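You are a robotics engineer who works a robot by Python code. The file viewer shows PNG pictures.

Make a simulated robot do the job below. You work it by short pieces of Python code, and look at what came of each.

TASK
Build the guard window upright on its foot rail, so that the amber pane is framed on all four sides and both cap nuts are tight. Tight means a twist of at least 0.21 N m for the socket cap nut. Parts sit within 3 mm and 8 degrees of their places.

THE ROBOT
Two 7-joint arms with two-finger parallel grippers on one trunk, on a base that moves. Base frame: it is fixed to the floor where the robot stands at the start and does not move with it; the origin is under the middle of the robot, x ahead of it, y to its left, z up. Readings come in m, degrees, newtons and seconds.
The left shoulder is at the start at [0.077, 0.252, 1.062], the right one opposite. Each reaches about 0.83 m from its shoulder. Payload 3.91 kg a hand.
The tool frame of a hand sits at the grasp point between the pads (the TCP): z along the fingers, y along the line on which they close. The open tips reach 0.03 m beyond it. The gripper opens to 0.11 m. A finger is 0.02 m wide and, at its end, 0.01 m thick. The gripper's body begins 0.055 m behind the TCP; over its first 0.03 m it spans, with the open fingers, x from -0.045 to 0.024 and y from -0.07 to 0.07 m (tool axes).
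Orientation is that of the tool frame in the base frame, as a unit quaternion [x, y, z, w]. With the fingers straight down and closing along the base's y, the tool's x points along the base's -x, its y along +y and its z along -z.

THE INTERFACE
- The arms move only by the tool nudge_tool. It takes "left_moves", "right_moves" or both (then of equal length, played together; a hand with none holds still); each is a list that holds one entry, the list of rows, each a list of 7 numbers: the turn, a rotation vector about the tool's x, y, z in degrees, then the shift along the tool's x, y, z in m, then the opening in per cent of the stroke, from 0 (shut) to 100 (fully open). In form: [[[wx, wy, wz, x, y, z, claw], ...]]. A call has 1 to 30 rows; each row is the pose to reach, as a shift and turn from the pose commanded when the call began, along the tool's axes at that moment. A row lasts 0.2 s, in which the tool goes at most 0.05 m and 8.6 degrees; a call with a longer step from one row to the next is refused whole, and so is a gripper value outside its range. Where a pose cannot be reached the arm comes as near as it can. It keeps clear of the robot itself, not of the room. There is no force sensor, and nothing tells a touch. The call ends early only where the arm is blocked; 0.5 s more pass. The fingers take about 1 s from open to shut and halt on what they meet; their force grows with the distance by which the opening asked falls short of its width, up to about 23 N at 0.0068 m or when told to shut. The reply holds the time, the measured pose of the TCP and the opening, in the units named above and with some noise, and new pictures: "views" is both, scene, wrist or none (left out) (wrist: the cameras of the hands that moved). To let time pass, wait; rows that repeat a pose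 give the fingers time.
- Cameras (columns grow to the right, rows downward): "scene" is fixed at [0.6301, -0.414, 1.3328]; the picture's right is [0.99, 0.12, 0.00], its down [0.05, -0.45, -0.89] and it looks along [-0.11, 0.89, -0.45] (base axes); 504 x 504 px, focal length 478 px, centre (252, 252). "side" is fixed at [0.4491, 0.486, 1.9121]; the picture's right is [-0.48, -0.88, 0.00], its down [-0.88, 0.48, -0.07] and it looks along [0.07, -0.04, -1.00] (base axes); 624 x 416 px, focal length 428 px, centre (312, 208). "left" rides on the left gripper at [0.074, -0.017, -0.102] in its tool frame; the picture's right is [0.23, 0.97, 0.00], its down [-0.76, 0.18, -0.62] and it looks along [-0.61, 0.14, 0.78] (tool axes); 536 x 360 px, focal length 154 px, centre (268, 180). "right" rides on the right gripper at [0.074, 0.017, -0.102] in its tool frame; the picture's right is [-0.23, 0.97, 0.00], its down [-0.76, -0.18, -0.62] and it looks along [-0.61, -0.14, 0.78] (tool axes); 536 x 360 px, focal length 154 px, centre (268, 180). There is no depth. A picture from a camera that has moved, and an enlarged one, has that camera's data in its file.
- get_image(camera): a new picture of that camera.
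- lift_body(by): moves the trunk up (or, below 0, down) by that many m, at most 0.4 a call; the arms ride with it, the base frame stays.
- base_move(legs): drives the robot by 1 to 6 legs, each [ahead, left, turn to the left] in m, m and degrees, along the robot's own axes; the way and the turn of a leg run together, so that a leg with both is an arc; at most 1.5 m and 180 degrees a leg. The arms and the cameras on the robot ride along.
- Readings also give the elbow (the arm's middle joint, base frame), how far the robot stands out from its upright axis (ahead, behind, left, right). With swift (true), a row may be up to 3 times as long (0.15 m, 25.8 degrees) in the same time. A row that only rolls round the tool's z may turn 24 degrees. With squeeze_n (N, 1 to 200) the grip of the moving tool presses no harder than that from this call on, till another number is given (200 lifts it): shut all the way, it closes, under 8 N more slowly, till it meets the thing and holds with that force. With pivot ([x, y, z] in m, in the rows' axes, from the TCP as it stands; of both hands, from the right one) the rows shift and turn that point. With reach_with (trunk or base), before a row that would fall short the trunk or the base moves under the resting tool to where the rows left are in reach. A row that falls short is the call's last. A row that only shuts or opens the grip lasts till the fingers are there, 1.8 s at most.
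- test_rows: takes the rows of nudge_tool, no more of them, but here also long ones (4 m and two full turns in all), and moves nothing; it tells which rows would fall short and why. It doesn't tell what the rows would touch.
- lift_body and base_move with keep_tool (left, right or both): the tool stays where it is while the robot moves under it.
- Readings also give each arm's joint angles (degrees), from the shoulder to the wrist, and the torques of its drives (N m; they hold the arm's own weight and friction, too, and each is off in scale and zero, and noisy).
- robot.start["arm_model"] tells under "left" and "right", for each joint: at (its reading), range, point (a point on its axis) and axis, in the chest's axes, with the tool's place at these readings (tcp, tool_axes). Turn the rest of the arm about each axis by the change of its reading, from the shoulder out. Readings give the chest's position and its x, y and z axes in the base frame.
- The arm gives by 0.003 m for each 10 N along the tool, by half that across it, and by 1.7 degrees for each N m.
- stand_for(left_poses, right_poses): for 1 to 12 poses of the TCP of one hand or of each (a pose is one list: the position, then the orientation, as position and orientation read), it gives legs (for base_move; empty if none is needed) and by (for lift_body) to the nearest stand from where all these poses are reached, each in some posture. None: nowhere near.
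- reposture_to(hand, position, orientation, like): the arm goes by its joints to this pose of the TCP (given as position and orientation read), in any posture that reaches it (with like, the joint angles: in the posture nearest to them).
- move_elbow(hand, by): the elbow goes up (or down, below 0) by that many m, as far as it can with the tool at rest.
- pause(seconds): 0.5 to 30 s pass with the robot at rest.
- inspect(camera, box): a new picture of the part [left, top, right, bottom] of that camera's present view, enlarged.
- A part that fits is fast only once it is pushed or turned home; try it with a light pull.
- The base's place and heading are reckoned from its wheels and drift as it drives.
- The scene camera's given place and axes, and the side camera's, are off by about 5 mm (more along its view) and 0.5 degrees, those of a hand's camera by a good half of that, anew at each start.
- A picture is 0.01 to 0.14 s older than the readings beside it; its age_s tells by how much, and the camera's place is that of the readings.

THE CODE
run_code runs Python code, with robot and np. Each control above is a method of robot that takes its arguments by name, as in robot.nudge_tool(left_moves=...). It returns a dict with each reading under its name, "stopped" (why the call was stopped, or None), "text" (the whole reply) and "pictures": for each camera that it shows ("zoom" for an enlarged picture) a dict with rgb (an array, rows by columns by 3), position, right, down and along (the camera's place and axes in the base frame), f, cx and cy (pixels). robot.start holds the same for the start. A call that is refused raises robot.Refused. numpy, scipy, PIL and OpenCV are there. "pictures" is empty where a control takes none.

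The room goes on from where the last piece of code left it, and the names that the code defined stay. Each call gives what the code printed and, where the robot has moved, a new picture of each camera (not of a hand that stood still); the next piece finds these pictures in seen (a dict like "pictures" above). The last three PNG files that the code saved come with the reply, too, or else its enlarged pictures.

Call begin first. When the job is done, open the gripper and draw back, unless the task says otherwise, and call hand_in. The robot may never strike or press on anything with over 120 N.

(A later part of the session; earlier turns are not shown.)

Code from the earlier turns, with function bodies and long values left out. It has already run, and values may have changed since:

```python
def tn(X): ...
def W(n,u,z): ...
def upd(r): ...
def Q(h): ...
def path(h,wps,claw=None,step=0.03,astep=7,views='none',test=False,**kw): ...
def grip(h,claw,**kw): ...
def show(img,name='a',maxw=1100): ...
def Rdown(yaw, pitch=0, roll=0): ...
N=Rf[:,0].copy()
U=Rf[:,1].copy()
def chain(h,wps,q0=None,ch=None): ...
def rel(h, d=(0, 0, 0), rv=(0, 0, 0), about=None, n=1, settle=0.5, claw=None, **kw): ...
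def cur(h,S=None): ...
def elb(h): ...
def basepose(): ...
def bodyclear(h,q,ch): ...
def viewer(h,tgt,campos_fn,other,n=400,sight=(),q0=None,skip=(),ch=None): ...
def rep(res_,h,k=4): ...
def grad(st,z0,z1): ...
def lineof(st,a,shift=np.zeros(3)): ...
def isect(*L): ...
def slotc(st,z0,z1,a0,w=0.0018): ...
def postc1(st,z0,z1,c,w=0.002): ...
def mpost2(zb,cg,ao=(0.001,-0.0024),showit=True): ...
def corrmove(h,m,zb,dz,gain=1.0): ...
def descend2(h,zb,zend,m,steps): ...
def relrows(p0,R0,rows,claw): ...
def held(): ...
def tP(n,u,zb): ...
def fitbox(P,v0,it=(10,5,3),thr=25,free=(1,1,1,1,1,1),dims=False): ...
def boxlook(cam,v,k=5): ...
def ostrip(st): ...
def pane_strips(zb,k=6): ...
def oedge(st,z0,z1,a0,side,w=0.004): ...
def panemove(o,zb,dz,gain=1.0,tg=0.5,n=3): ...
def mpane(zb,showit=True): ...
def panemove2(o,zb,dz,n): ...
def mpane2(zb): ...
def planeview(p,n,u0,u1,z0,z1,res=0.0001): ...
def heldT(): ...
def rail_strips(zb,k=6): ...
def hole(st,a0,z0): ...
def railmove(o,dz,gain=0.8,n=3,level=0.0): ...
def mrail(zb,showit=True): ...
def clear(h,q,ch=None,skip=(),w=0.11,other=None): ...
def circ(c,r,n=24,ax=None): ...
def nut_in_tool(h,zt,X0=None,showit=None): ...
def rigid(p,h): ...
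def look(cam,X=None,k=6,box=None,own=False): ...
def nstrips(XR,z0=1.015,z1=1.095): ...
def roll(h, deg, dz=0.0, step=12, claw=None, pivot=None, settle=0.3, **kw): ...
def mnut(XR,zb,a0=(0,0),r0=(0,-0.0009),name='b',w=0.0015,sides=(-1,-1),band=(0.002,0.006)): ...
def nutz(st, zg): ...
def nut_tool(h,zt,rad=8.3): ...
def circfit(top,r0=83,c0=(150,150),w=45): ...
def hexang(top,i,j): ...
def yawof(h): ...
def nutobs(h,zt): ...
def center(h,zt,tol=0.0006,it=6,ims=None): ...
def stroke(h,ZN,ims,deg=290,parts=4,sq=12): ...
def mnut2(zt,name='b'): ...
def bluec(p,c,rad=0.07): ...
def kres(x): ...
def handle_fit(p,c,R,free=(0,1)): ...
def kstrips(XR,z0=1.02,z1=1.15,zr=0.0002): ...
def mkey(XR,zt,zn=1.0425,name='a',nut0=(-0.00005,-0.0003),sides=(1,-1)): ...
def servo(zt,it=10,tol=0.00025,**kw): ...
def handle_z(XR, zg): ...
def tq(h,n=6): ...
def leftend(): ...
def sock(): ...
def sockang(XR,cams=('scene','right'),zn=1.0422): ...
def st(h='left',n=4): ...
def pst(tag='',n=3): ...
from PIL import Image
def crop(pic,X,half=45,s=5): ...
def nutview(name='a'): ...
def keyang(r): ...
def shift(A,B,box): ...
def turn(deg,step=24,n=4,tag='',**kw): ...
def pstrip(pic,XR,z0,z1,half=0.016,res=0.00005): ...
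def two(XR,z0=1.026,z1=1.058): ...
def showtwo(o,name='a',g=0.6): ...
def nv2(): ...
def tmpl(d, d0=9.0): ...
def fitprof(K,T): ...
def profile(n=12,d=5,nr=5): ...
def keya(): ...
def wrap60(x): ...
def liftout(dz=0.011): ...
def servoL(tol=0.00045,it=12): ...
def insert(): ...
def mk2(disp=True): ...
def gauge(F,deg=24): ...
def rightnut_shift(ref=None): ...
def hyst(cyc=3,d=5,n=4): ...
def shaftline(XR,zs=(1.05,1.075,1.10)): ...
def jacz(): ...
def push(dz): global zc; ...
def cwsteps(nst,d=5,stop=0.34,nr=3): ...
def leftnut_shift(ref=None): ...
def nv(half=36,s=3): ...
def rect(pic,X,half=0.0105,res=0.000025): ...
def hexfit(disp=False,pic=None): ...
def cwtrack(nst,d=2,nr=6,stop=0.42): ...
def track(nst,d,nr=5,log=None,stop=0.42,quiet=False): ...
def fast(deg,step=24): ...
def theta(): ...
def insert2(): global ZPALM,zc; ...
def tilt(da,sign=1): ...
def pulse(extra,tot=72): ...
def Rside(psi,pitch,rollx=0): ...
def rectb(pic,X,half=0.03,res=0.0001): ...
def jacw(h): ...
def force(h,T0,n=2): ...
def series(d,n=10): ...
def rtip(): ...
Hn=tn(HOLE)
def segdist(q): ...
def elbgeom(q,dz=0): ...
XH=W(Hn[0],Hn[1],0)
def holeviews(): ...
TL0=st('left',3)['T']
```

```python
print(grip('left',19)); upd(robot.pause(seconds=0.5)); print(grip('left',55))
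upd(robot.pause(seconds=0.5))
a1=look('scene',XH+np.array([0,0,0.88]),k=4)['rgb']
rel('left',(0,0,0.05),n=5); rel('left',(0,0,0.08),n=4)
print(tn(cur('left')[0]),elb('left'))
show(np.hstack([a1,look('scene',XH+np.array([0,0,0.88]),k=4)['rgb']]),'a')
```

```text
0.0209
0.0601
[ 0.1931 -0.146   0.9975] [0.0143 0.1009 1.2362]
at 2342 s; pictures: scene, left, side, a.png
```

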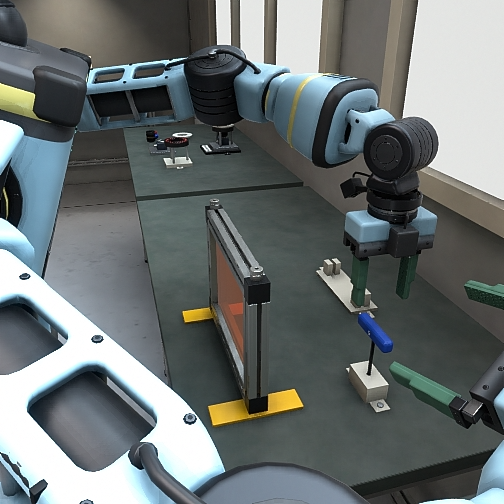

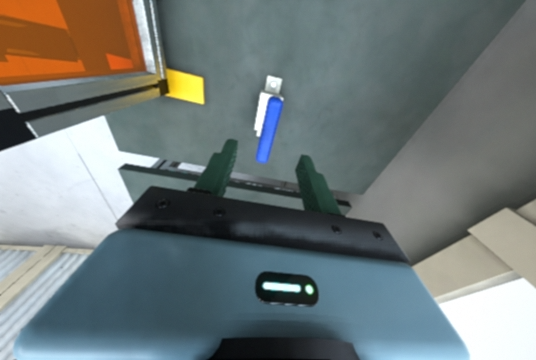

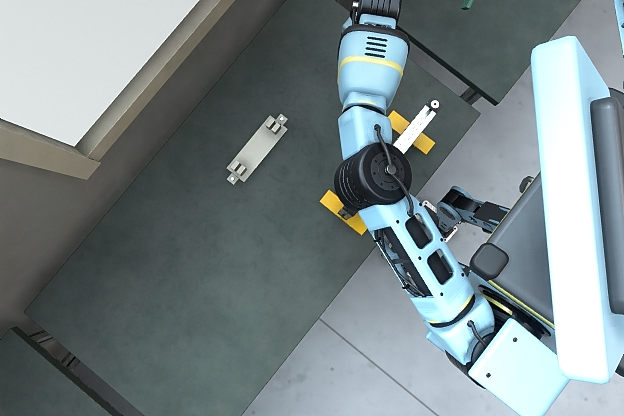

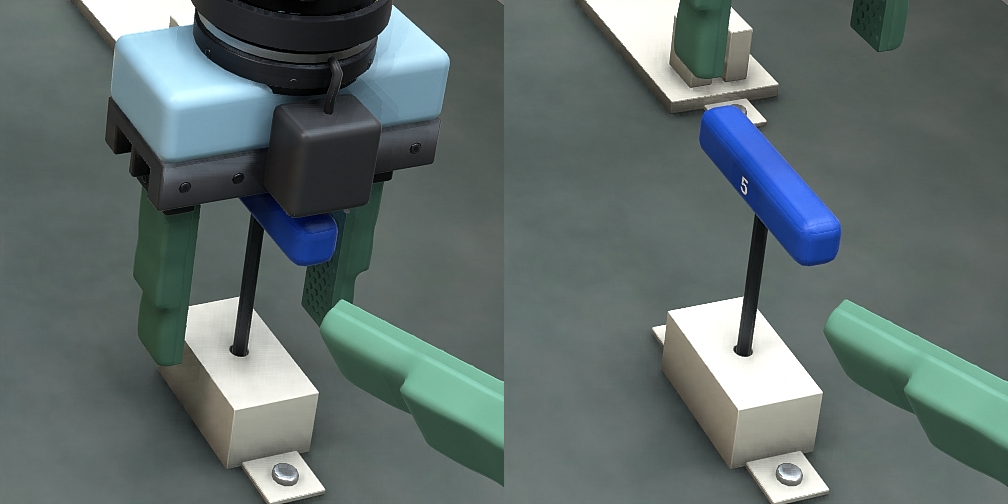

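```python
path('left',[(W(0.19,-0.12,1.13),Rdown(-90))],claw=55)
S0=robot.start['pictures']; print(S0.keys())
now_sc=robot.get_image(camera='scene')['pictures']['scene']; now_sd=robot.get_image(camera='side')['pictures']['side']
def up(im,box,k): return np.array(Image.fromarray(im).crop(box).resize(((box[2]-box[0])*k,(box[3]-box[1])*k),Image.BICUBIC))
b1=(170,290,320,440)
show(np.hstack([up(S0['scene']['rgb'],b1,4),up(now_sc['rgb'],b1,4)]),'a',maxw=1300)
show(np.hstack([S0['scene']['rgb'],now_sc['rgb']]),'b')
```

```text
dict_keys(['scene', 'right', 'left', 'side'])
at 2344 s; pictures: scene, left, side, a.png, b.png
```

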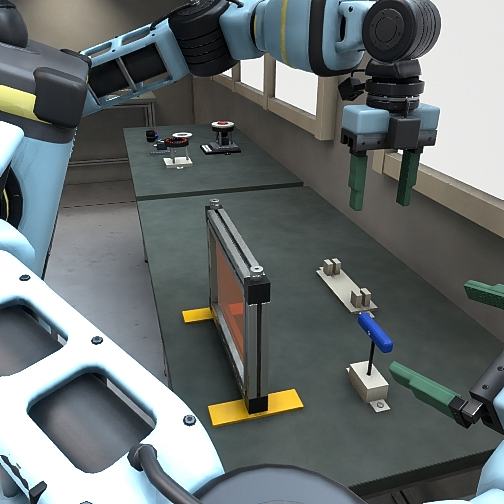

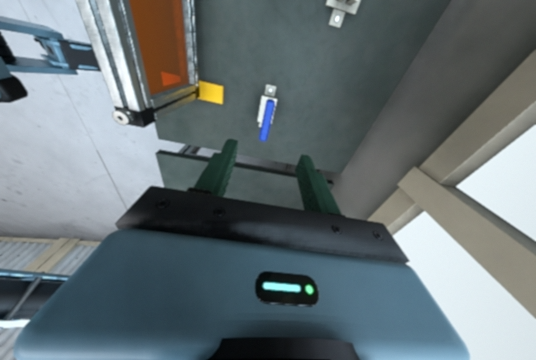

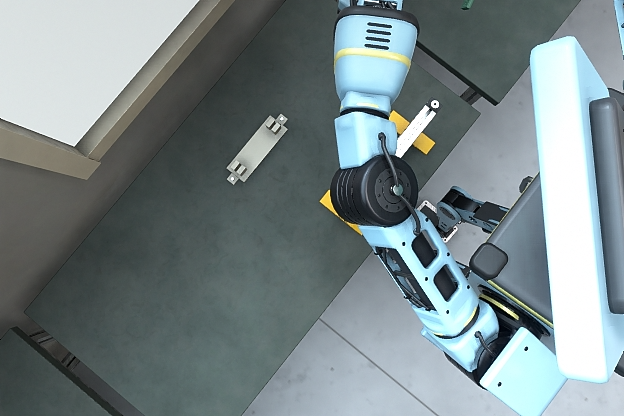

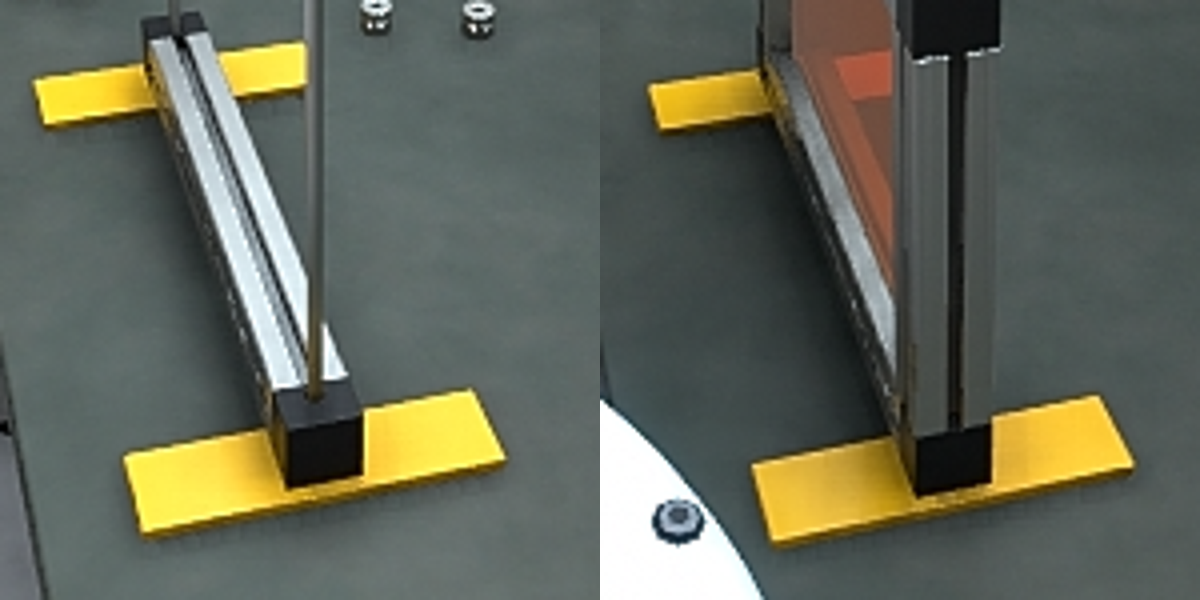

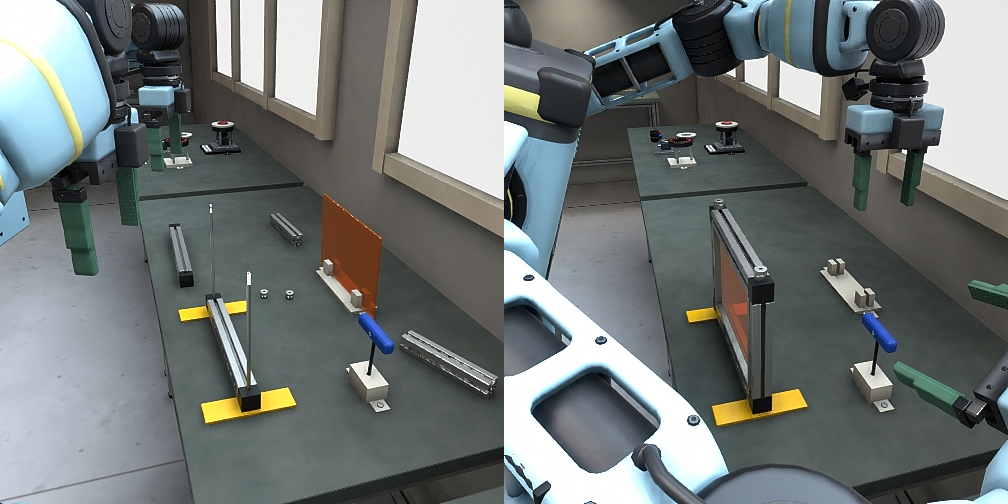

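```python
cam=look('scene',W(0,0,0.81),k=6)   # only to get the corrected pose
def px2bench(u,v,z=0.807):
    d=np.array(cam['along'])+np.array(cam['right'])*(u-252)/478+np.array(cam['down'])*(v-252)/478
    C=np.array(cam['position']); return tn(C+d*(z-C[2])/d[2])[:2]
def yellow_corners(im):
    f=im.astype(float); y=(f[...,0]-f[...,2])
    return y
P0=[(124,456),(472,391),(507,458),(142,531),(34,80),(45,123)]; P1=[(151,465),(499,396),(534,464),(171,541),(48,85),(59,128)]
B0=np.array([px2bench(170+x/4,290+y/4) for x,y in P0]); B1=np.array([px2bench(170+x/4,290+y/4) for x,y in P1])
print(np.round(B0,4)); print(np.round((B1-B0)*1000,1))
def rigid2(B0,B1):
    c0,c1=B0.mean(0),B1.mean(0); H=(B0-c0).T@(B1-c1); a=np.arctan2(H[0,1]-H[1,0],H[0,0]+H[1,1])
    Rm=np.array([[np.cos(a),-np.sin(a)],[np.sin(a),np.cos(a)]]); return np.degrees(a), c1-Rm@c0
print(rigid2(B0,B1))
```

```text
[[-0.0698 -0.1138]
 [ 0.0692 -0.1145]
 [ 0.0701 -0.1526]
 [-0.0698 -0.1525]
 [-0.0696  0.1552]
 [-0.0693  0.1159]]
[[ 9.  -7.3]
 [ 9.4 -5.5]
 [ 8.8 -5.6]
 [ 9.2 -7.4]
 [ 6.2 -6.4]
 [ 5.9 -6. ]]
(np.float64(0.6001430500374533), array([ 0.0076, -0.0061]))
at 2344 s; pictures: 6525_zoom.png
```

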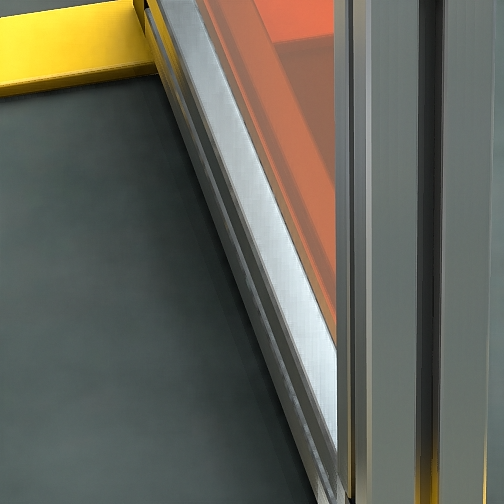

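```python
Rg=Rdown(-90+0.6)
wpsF=[(W(0.08,-0.05,1.15),Rg),(W(0.0072,-0.006,1.11),Rg),(W(0.0072,-0.006,1.075),Rg)]
chain('left',wpsF); print(path('left',wpsF,test=True))
path('left',wpsF,claw=55); upd(robot.pause(seconds=0.5))
print(tn(cur('left')[0]),elb('left'))
path('left',[(W(0.0072,-0.006,1.028),Rg)],claw=55,step=0.012); upd(robot.pause(seconds=0.5))
print(tn(cur('left')[0]),yawof('left'))
Xt=W(0.0072,-0.006,1.027)
show(rectb(look('left',Xt,k=3),Xt,0.05,0.0002),'a'); show(look('scene',Xt,k=5)['rgb'],'b')
```

```text
[139.  13. -98.  95. 117. -86. -11.] minmargin 21 err 0.0000 elb [-0.01  0.25  1.35] wr [ 0.08 -0.05  1.34]
[137.  22. -98. 118. 113. -82.   1.] minmargin 26 err 0.0000 elb [-0.02  0.3   1.33] wr [ 0.01 -0.01  1.3 ]
[ 133.   22. -100.  119.  108.  -79.    3.] minmargin 25 err 0.0000 elb [-0.01  0.3   1.31] wr [ 0.01 -0.01  1.27]
every row is in reach
left err [ 0.0001 -0.0009  0.0021] [-0.3176  0.3495 -0.2526]
[ 0.0068 -0.0068  1.0774] [-0.024   0.2909  1.3529]
[ 0.0077 -0.0069  1.0281] 90.85599489961949
at 2349 s; pictures: scene, left, side, a.png, b.png
```

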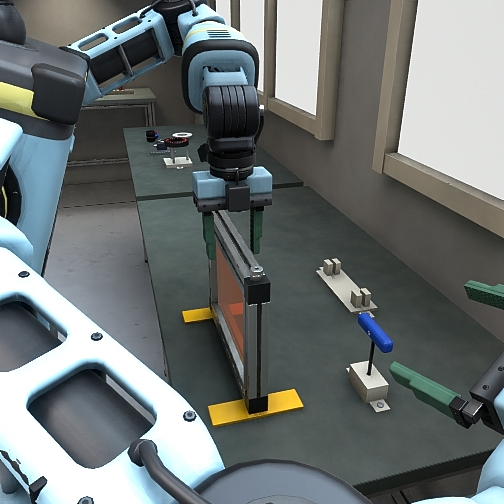

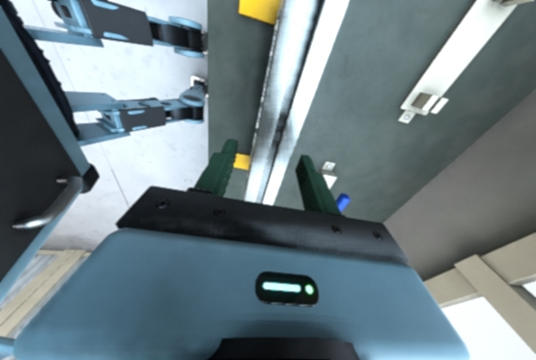

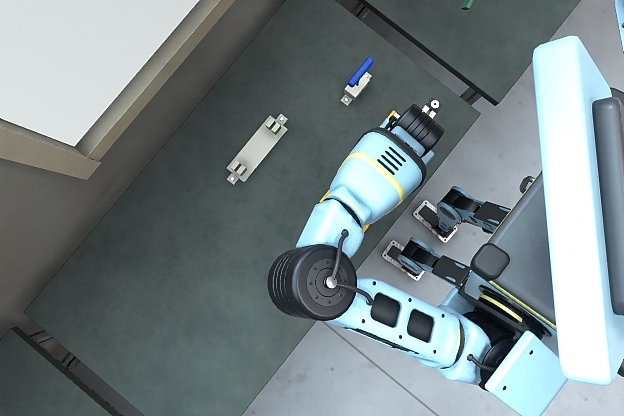

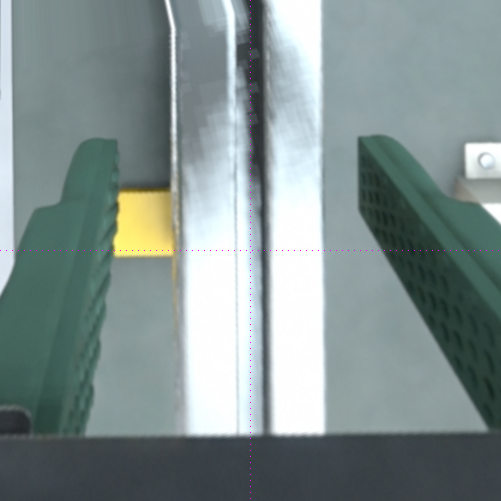

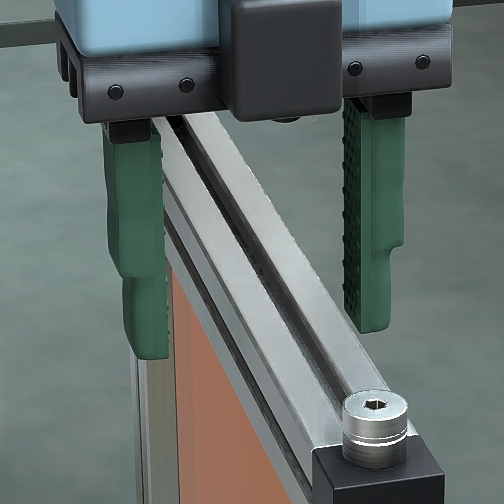

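```python
r=robot.get_image(camera='scene'); 
from PIL import Image
Image.fromarray(r['pictures']['scene']['rgb']).resize((1008,1008)).save('a.png')
r=robot.get_image(camera='left')
Image.fromarray(r['pictures']['left']['rgb']).resize((1072,720)).save('b.png')
print(r['text'])
```

```text
taken
at 2349 s; pictures: a.png, b.png
```

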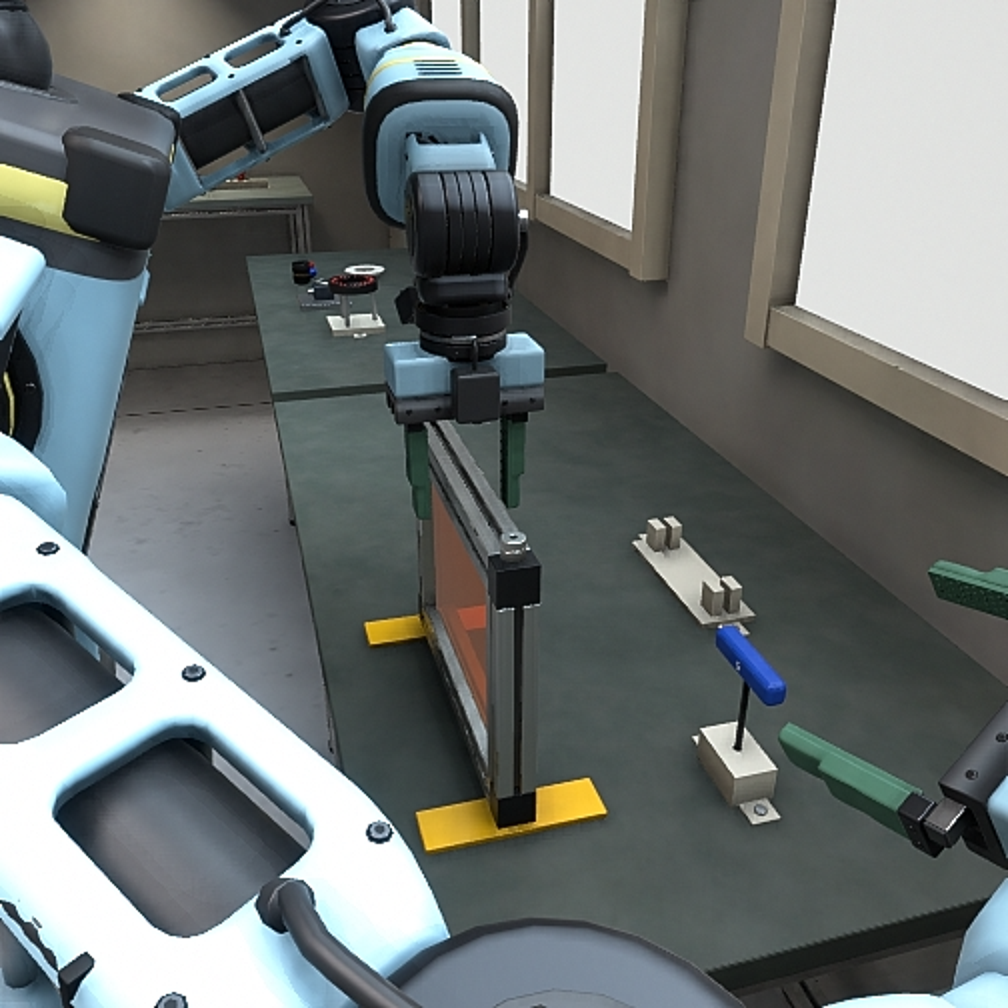

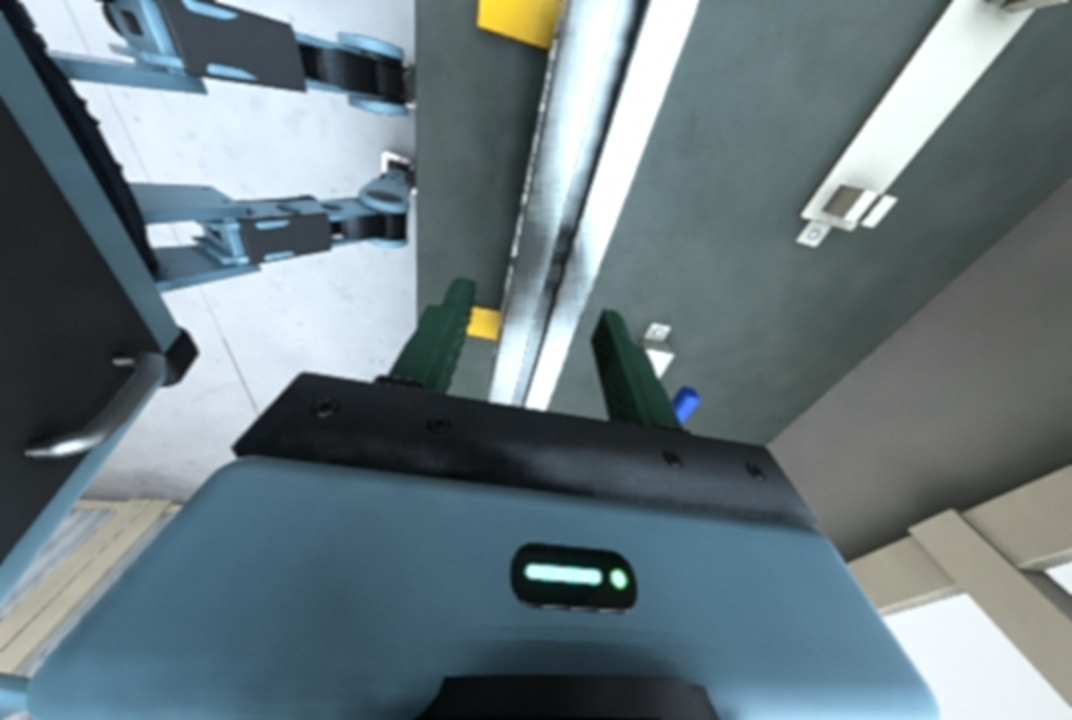

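```python
TL0=st('left',3)['T']
S0=robot.get_image(camera='scene')['pictures']['scene']['rgb']
print('w',grip('left',0))
F,s=force('left',TL0); print('F',F.round(2),s['w'],tn(cur('left')[0]))
for i in range(3):
    rel('left',(0,0,0.002))
    F,s=force('left',TL0); print(i,'F',F.round(2),round(s['w'],4),tn(cur('left')[0]).round(4))
S1=robot.get_image(camera='scene')['pictures']['scene']['rgb']
show(np.hstack([up(S0,(170,190,320,440),3),up(S1,(170,190,320,440),3)]),'a')
```

```text
w 0.0299
F [-3.25  0.22 -0.18] 0.0299 [ 0.0073 -0.0067  1.027 ]
0 F [-2.88 -2.48 -5.82] 0.0299 [ 0.0078 -0.0064  1.027 ]
1 F [ -2.21  -0.39 -13.66] 0.0299 [ 0.0091 -0.0064  1.027 ]
2 F [ -0.69   0.09 -17.86] 0.0299 [ 0.0091 -0.0057  1.0276]
at 2358 s; pictures: scene, left, side, a.png
```

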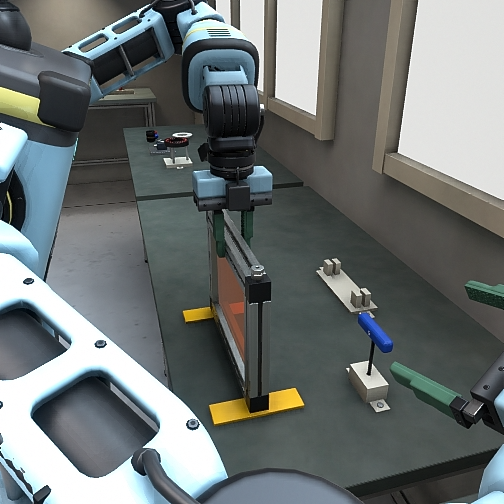

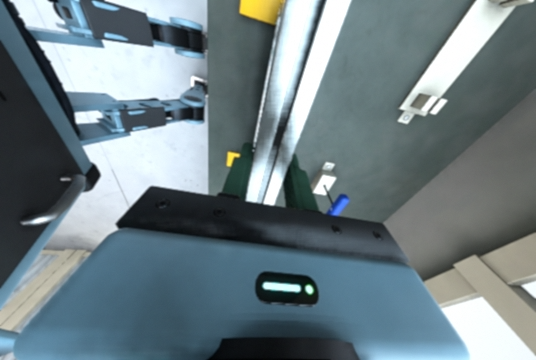

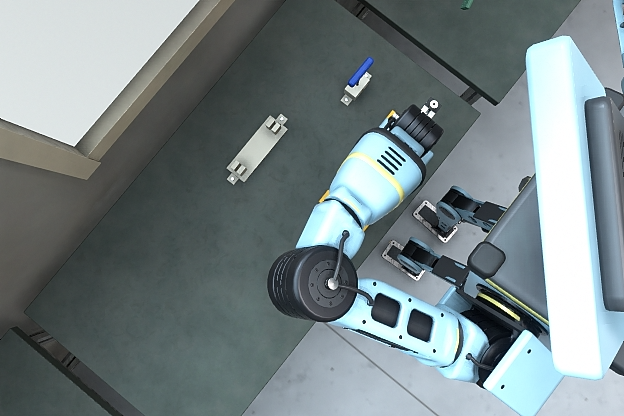

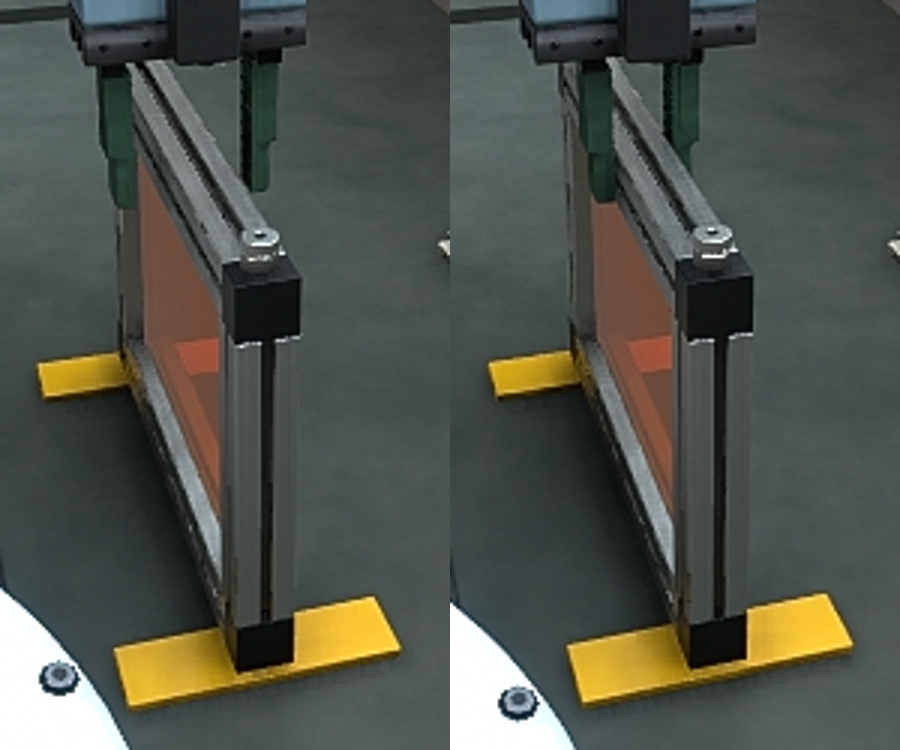

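```python
rel('left',(0,0,0.002))
F,s=force('left',TL0); print('F',F.round(2),round(s['w'],4),tn(cur('left')[0]).round(4), yawof(cur('left')[1]))
S2=robot.get_image(camera='scene')['pictures']['scene']['rgb']
show(np.hstack([up(S0,(170,290,320,440),4),up(S2,(170,290,320,440),4)]),'a',1300)
```

```text
Traceback (most recent call last):
  File "code226", line 3, in <module>
    F,s=force('left',TL0); print('F',F.round(2),round(s['w'],4),tn(cur('left')[0]).round(4), yawof(cur('left')[1]))
                                                                                             ~~~~~^^^^^^^^^^^^^^^^
  File "code98", line 24, in yawof
    def yawof(h): x=Rf.T@cur(h)[1][:,0];return np.degrees(np.arctan2(x[1],x[0]))
                         ~~~^^^
  File "code47", line 4, in cur
    S=S or ST['S'];return G['R']@np.array(S[h+'_position'],float)+G['t'],G['R']@Rot.from_quat(S[h+'_orientation']).as_matrix()
                                            ~^~~~~~~~~~~~
numpy._core._exceptions._UFuncNoLoopError: ufunc 'add' did not contain a loop with signature matching types (dtype('float64'), dtype('<U9')) -> None
at 2360 s; pictures: scene, side
```

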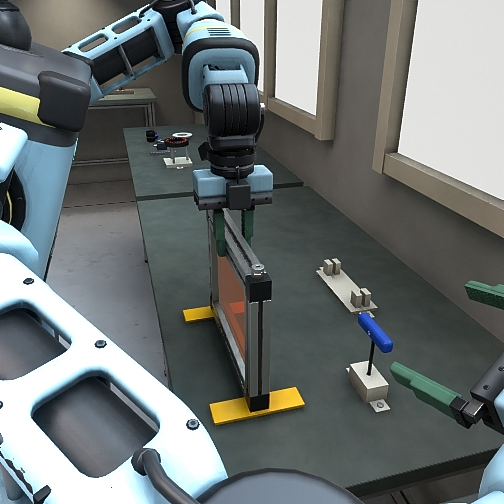

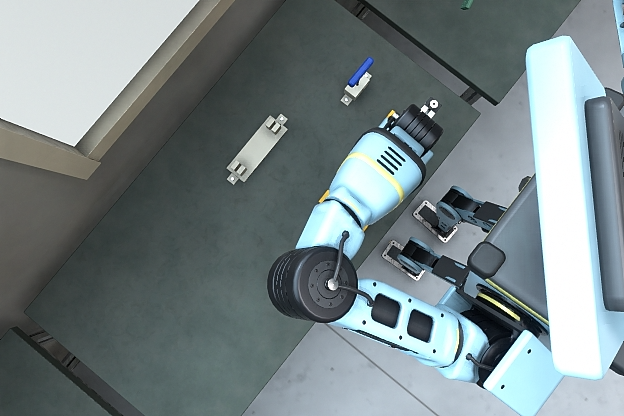

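```python
print('F',F.round(2),round(s['w'],4),tn(cur('left')[0]).round(4), yawof('left'))
S2=robot.get_image(camera='scene')['pictures']['scene']['rgb']
show(np.hstack([up(S0,(170,290,320,440),4),up(S2,(170,290,320,440),4)]),'a',1300)
```

```text
F [ -0.67   0.17 -18.06] 0.0299 [ 0.0097 -0.0059  1.029 ] 91.01489191269019
at 2360 s; pictures: a.png
```

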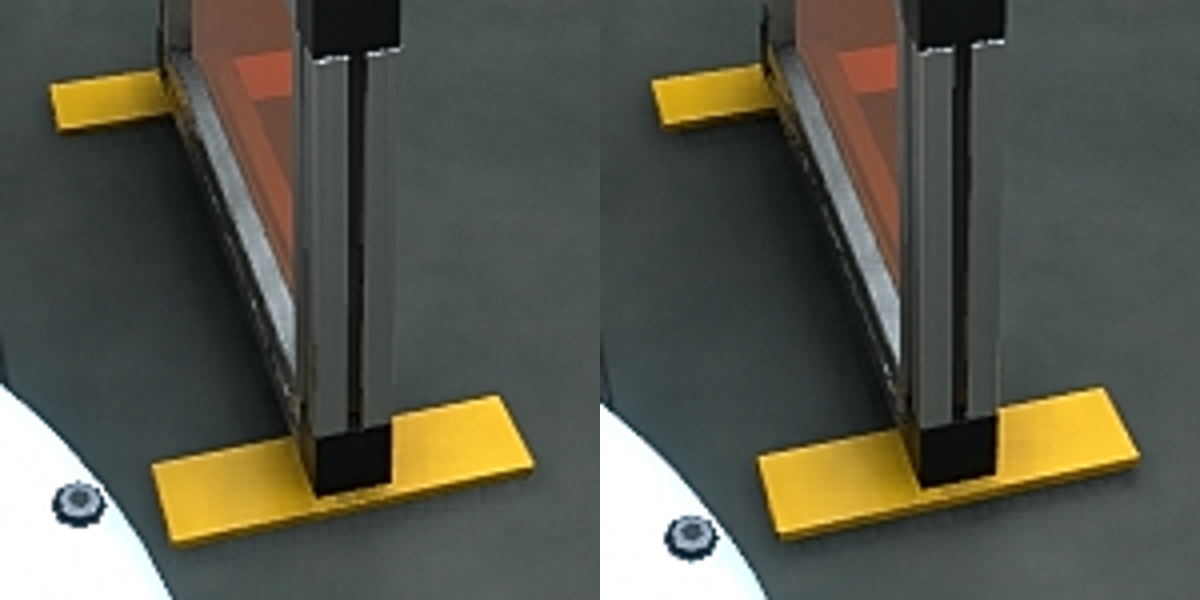

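```python
rel('left',(0,0,0.0015))
p=tn(cur('left')[0]); y=yawof('left')
d=np.array([0.0073-0.0076,-0.0067+0.0061])-p[:2]
rel('left',(d[0],d[1],0),(0,0,90.3-y),n=5)
F,s=force('left',TL0); print('F',F.round(2),tn(cur('left')[0]).round(4), yawof('left'))
for i in range(6):
    rel('left',(0,0,-0.0018))
    F,s=force('left',TL0); print(i,'F',F.round(2),tn(cur('left')[0]).round(4), round(yawof('left'),2))
    if F[2]>-3: break
S3=robot.get_image(camera='scene')['pictures']['scene']['rgb']
Ss=robot.start['pictures']['scene']['rgb']
show(np.hstack([up(Ss,(170,290,320,440),4),up(S3,(170,290,320,440),4)]),'a',1300)
```

```text
F [ -0.66   0.4  -17.88] [-0.      0.0006  1.0372] 90.2838042612223
0 F [ -0.68   0.22 -17.37] [-0.0001  0.0013  1.0336] 90.28
1 F [ -0.84   0.01 -17.84] [-0.0013 -0.0015  1.0325] 90.28
2 F [ -0.5    0.27 -17.79] [-0.0024 -0.0002  1.0303] 90.35
3 F [ -0.48   0.11 -17.78] [-0.0016 -0.0001  1.0284] 90.35
4 F [ -0.06  -0.25 -15.71] [-0.0005 -0.0008  1.0271] 90.35
5 F [ 2.25 -1.36 -9.06] [-0.0005 -0.0007  1.0271] 90.35
at 2377 s; pictures: scene, left, side, a.png
```

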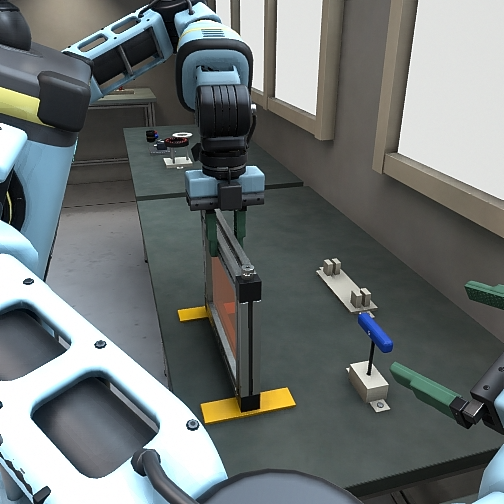

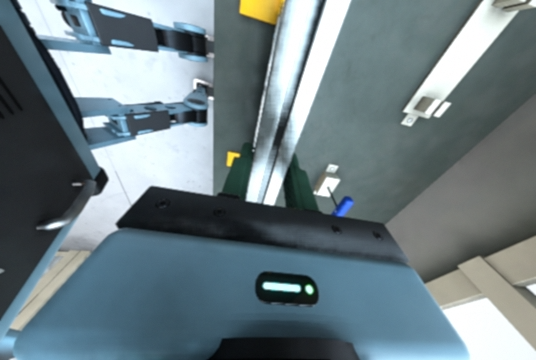

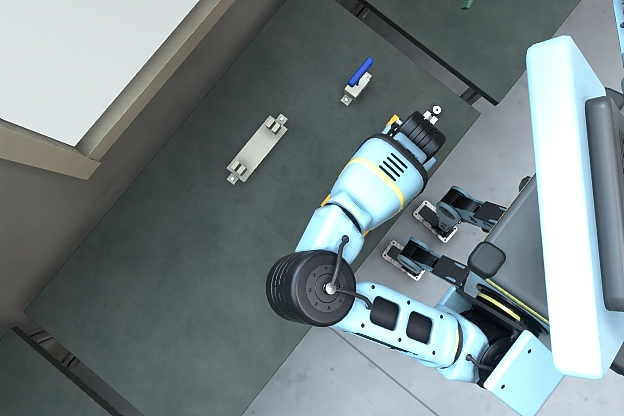

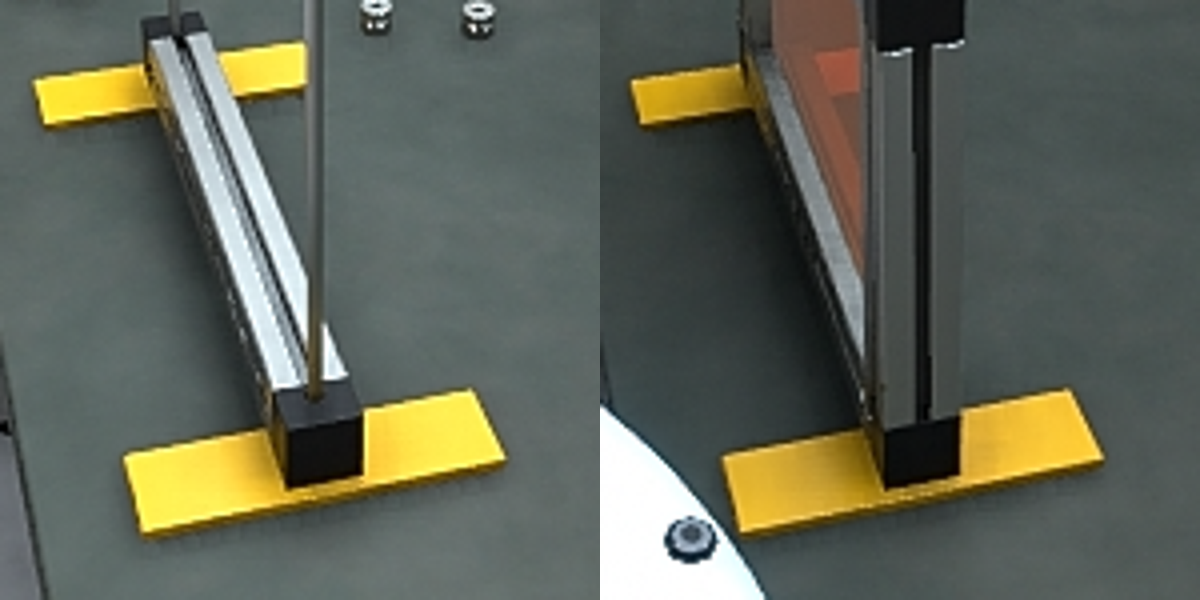

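```python
rel('left',(0,0,-0.002))
F,s=force('left',TL0); print('F',F.round(2),tn(cur('left')[0]).round(4))
print(grip('left',55))
p,R=cur('left')
print(path('left',[(p+np.array([0,0,0.11]),R)],test=True))
r=path('left',[(p+np.array([0,0,0.11]),R)],step=0.015)
print(r['stopped'],tn(cur('left')[0]),Q('left'))
S3=robot.get_image(camera='scene')['pictures']['scene']['rgb']
show(np.hstack([up(Ss,(170,290,320,440),4),up(S3,(170,290,320,440),4)]),'a',1300)
```

```text
F [ 1.65 -3.07 -4.05] [-0.0005 -0.0007  1.0271]
0.0613
every row is in reach
left err [ 0.0017 -0.0016  0.0015] [0. 0. 0.]
None [-0.0008 -0.0003  1.133 ] [ 146.3   22.7 -102.6  118.1  120.6  -77.7   -2.6]
at 2382 s; pictures: scene, left, side, a.png
```

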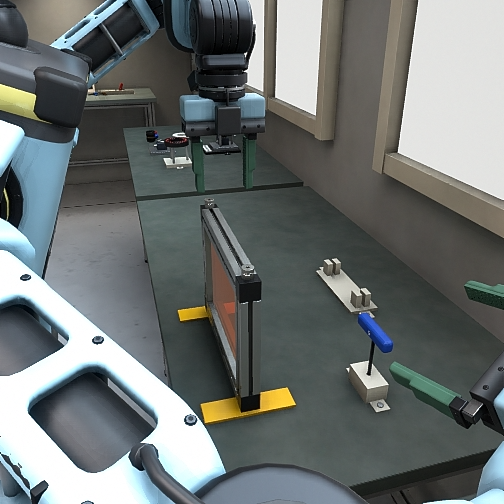

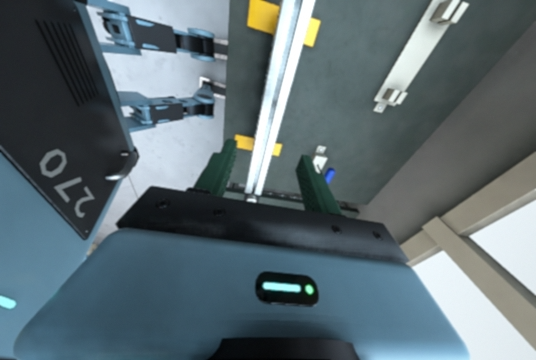

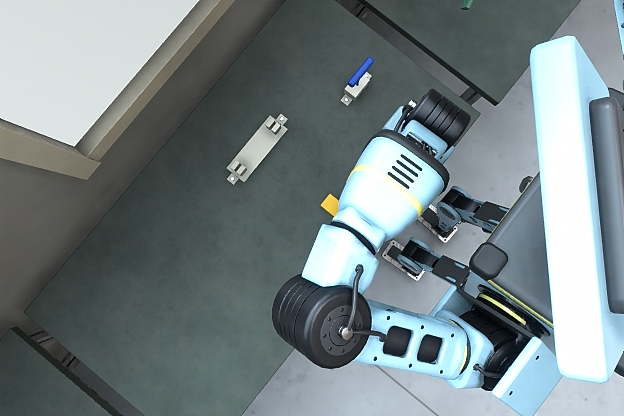

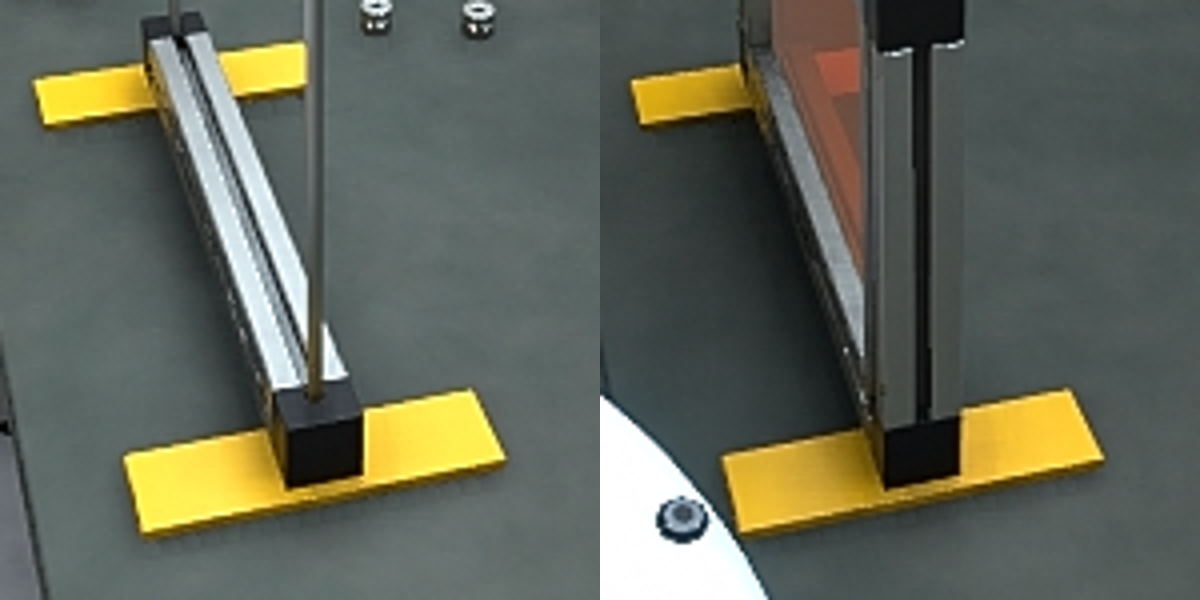

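```python
grip('left',100)
p,R=cur('left')
wp=[(W(0.10,0.14,1.16),R),(W(0.13,0.32,1.16),R)]
t=path('left',wp,test=True); print(t)
if 'every row' in t:
    r=path('left',wp,step=0.025); print(r['stopped'],tn(cur('left')[0]),Q('left'),tn(elb('left')))
a=robot.inspect(camera='scene',box=[160,185,410,435])['pictures']['zoom']['rgb']; show(a,'a')
b=robot.inspect(camera='side',box=[290,50,480,260])['pictures']['zoom']['rgb']; show(b,'b')
c=robot.inspect(camera='scene',box=[185,190,290,315])['pictures']['zoom']['rgb']; show(c,'c')
```

```text
every row is in reach
None [0.1291 0.3196 1.1596] [ 145.6   58.  -111.3   95.2  108.7  -97.6  -55.8] [-0.5263  0.4274  1.3011]
at 2387 s; pictures: scene, left, side, a.png, b.png, c.png
```

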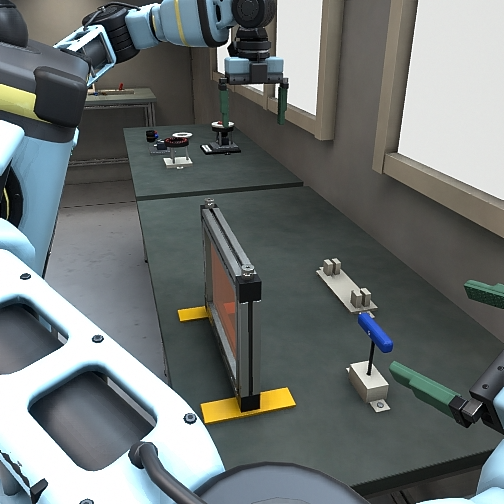

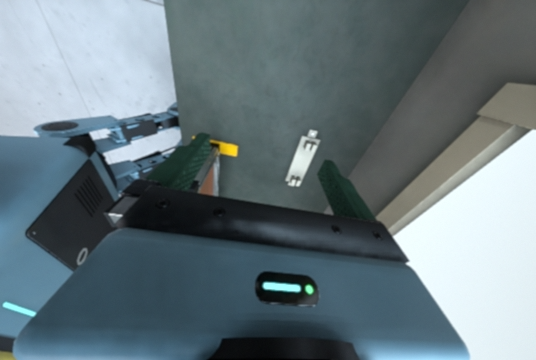

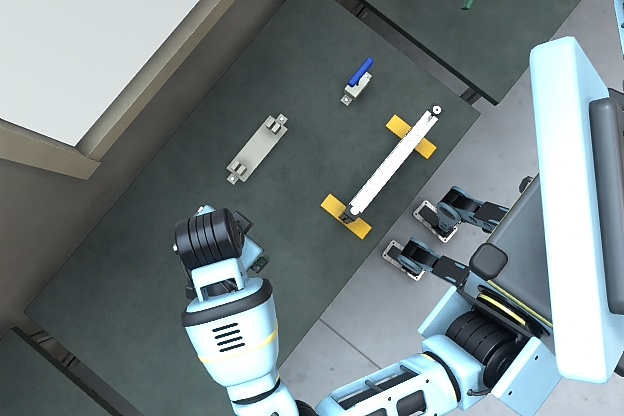

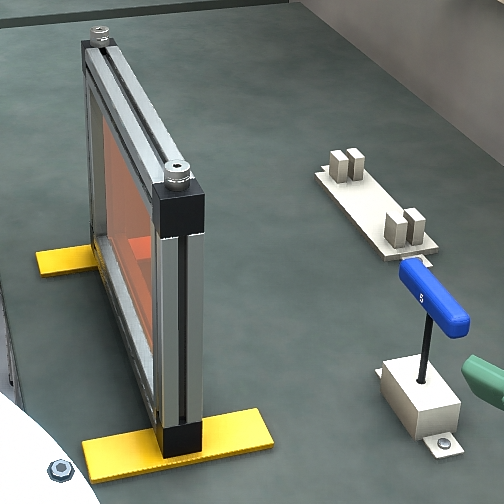

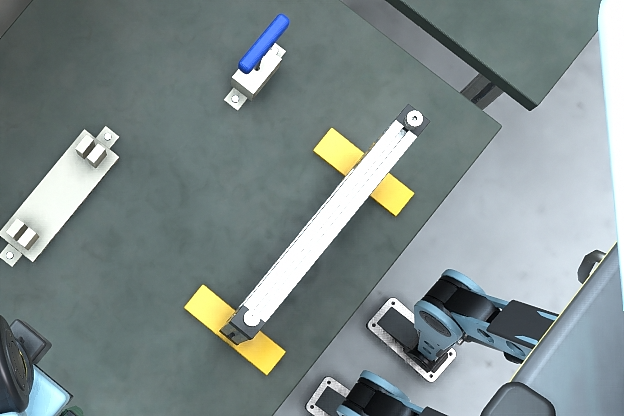

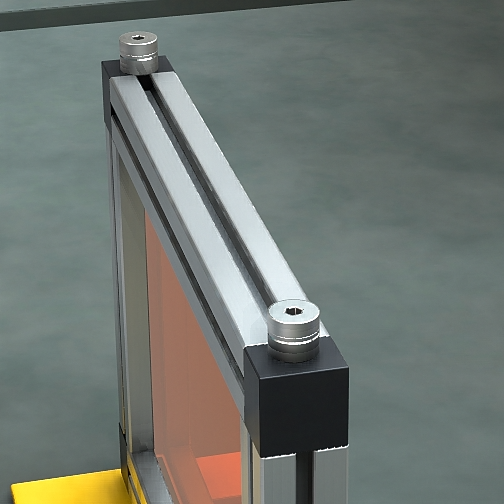

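```python
sd=robot.get_image(camera='side')['pictures']['side']['rgb']
show(np.vstack([robot.start['pictures']['side']['rgb'],sd]),'a')
b=robot.inspect(camera='scene',box=[190,295,300,425])['pictures']['zoom']['rgb']
rr=robot.get_image(camera='right')['pictures']['right']['rgb']
show(b,'b'); show(up(rr,(0,0,536,360),2),'c')
r=robot.pause(seconds=0.5); print(r['text'])
```

```text
t: 2387.7
left_position: [0.5097, 0.6097, 1.1592]
left_orientation: [0.557, 0.831, 0.001, -0.002]
left_gripper_width: 0.11
left_joint angles: [145.6, 58.0, -111.4, 95.3, 108.6, -97.5, -55.8]
left_joint torques: [15.85, -5.66, 7.95, -2.33, -0.08, -0.04, 0.05]
left_elbow: [0.2077, 0.6454, 1.2984]
right_position: [0.7813, -0.0136, 1.0593]
right_orientation: [0.171, 0.755, 0.405, -0.486]
right_gripper_width: 0.11
right_joint angles: [85.8, 59.4, -68.8, 72.9, -23.3, 91.9, -121.4]
right_joint torques: [15.58, 4.05, 7.55, 2.26, 0.94, 0.19, -0.08]
right_elbow: [0.6281, -0.3091, 1.1257]
trunk travel left (down, up): [-0.451, 0.063]
robot x, y, heading: [0.2135, 0.0822, 23.0]
stands out: [0.579, 0.28, 0.594, 0.594]
chest position: [0.2379, 0.093, 1.2017]
chest axes: [[0.862, 0.3684, -0.3483], [-0.393, 0.9195, 0.0], [0.3203, 0.1369, 0.9374]]
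at 2388 s; pictures: scene, side, a.png, b.png, c.png
```

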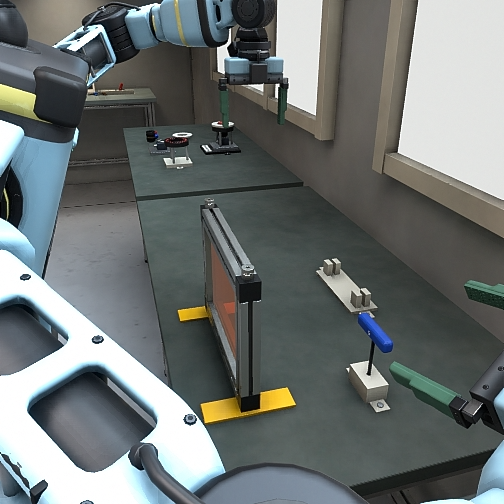

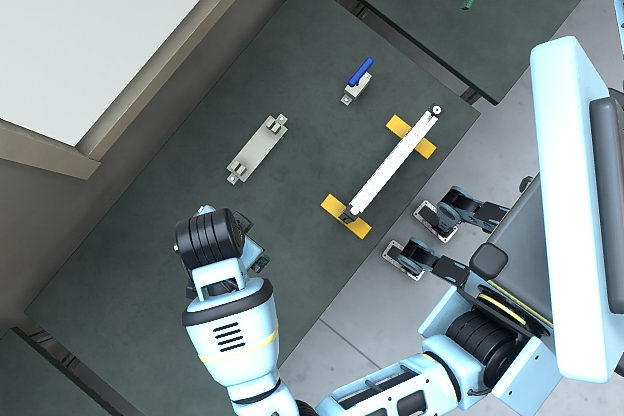

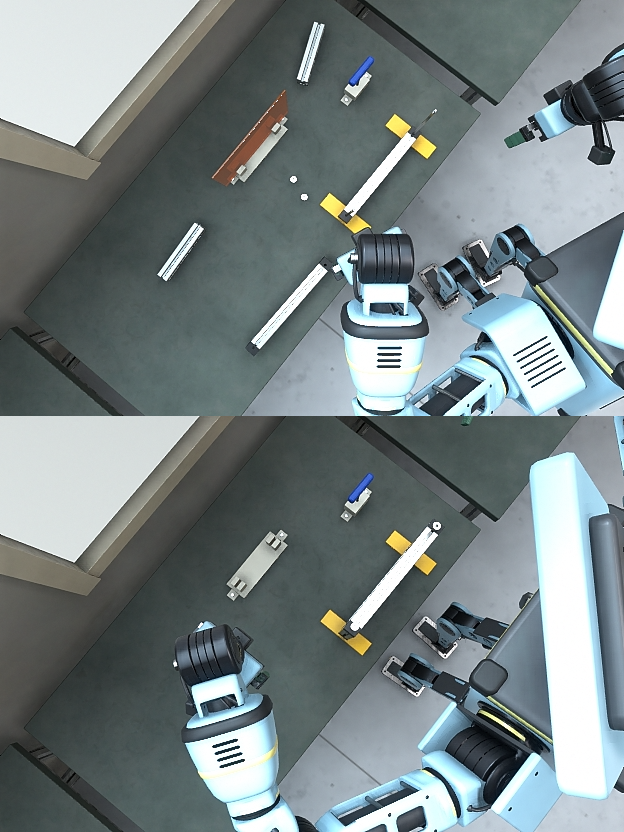

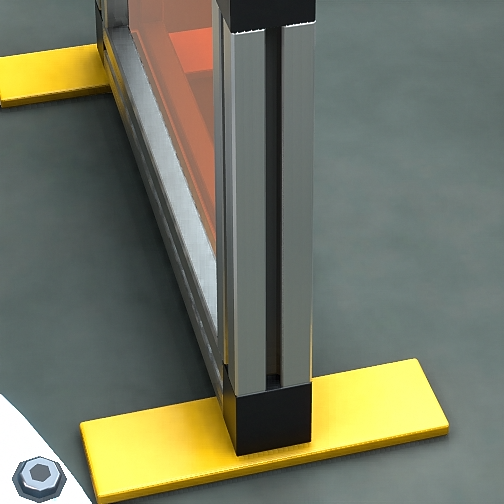

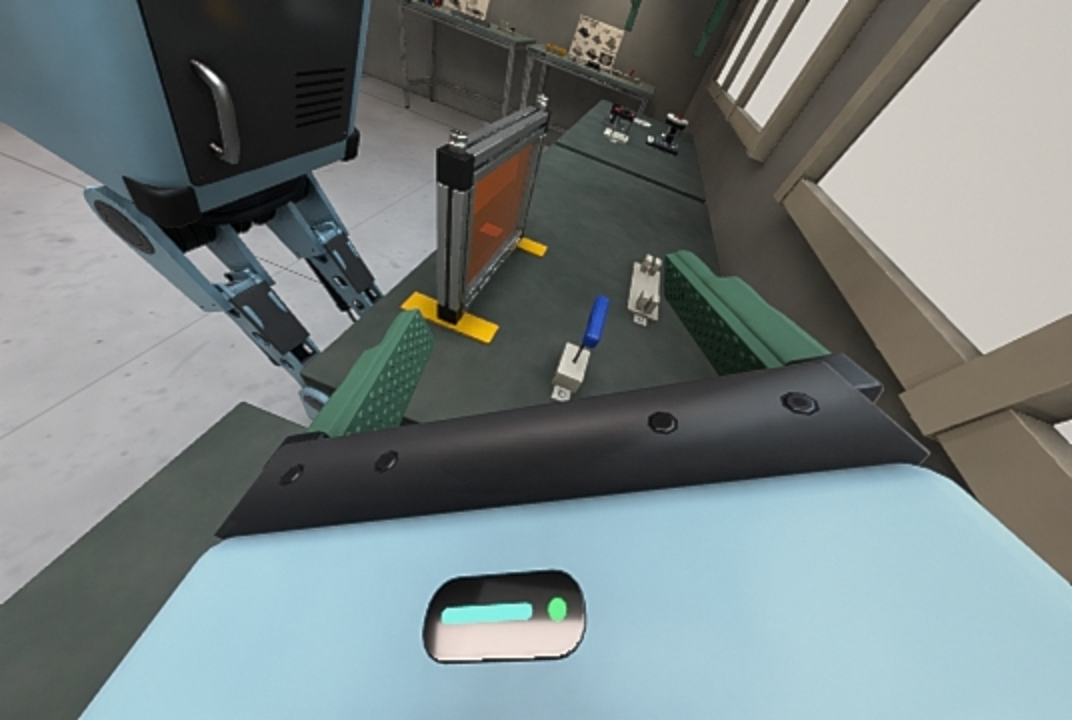

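```python
ims=[]
for nm,(u,v) in dict(right=(185+294/4.032,190+311/4.032),left=(185+138/4.032,190+37/4.032)).items():
    pass
z=robot.inspect(camera='scene',box=[185,190,290,315])['pictures']['zoom']
for nm,(u,v) in dict(right=(294,311),left=(138,37)).items():
    d=np.array(z['along'])+np.array(z['right'])*(u-z['cx'])/z['f']+np.array(z['down'])*(v-z['cy'])/z['f']
    C=np.array(z['position']); X=C+d*(1.0422-C[2])/d[2]
    print(nm,tn(X).round(4))
    try:
        A,im=sockang(X,cams=('scene',)); print(A); ims.append(im)
    except Exception as e: print(e)
show(np.hstack(ims),'a')
```

```text
right [-0.0053 -0.1556  1.0422]
[np.float64(16.0)]
left [-0.0069  0.1018  1.0422]
[np.float64(46.0)]
at 2388 s; pictures: a.png
```

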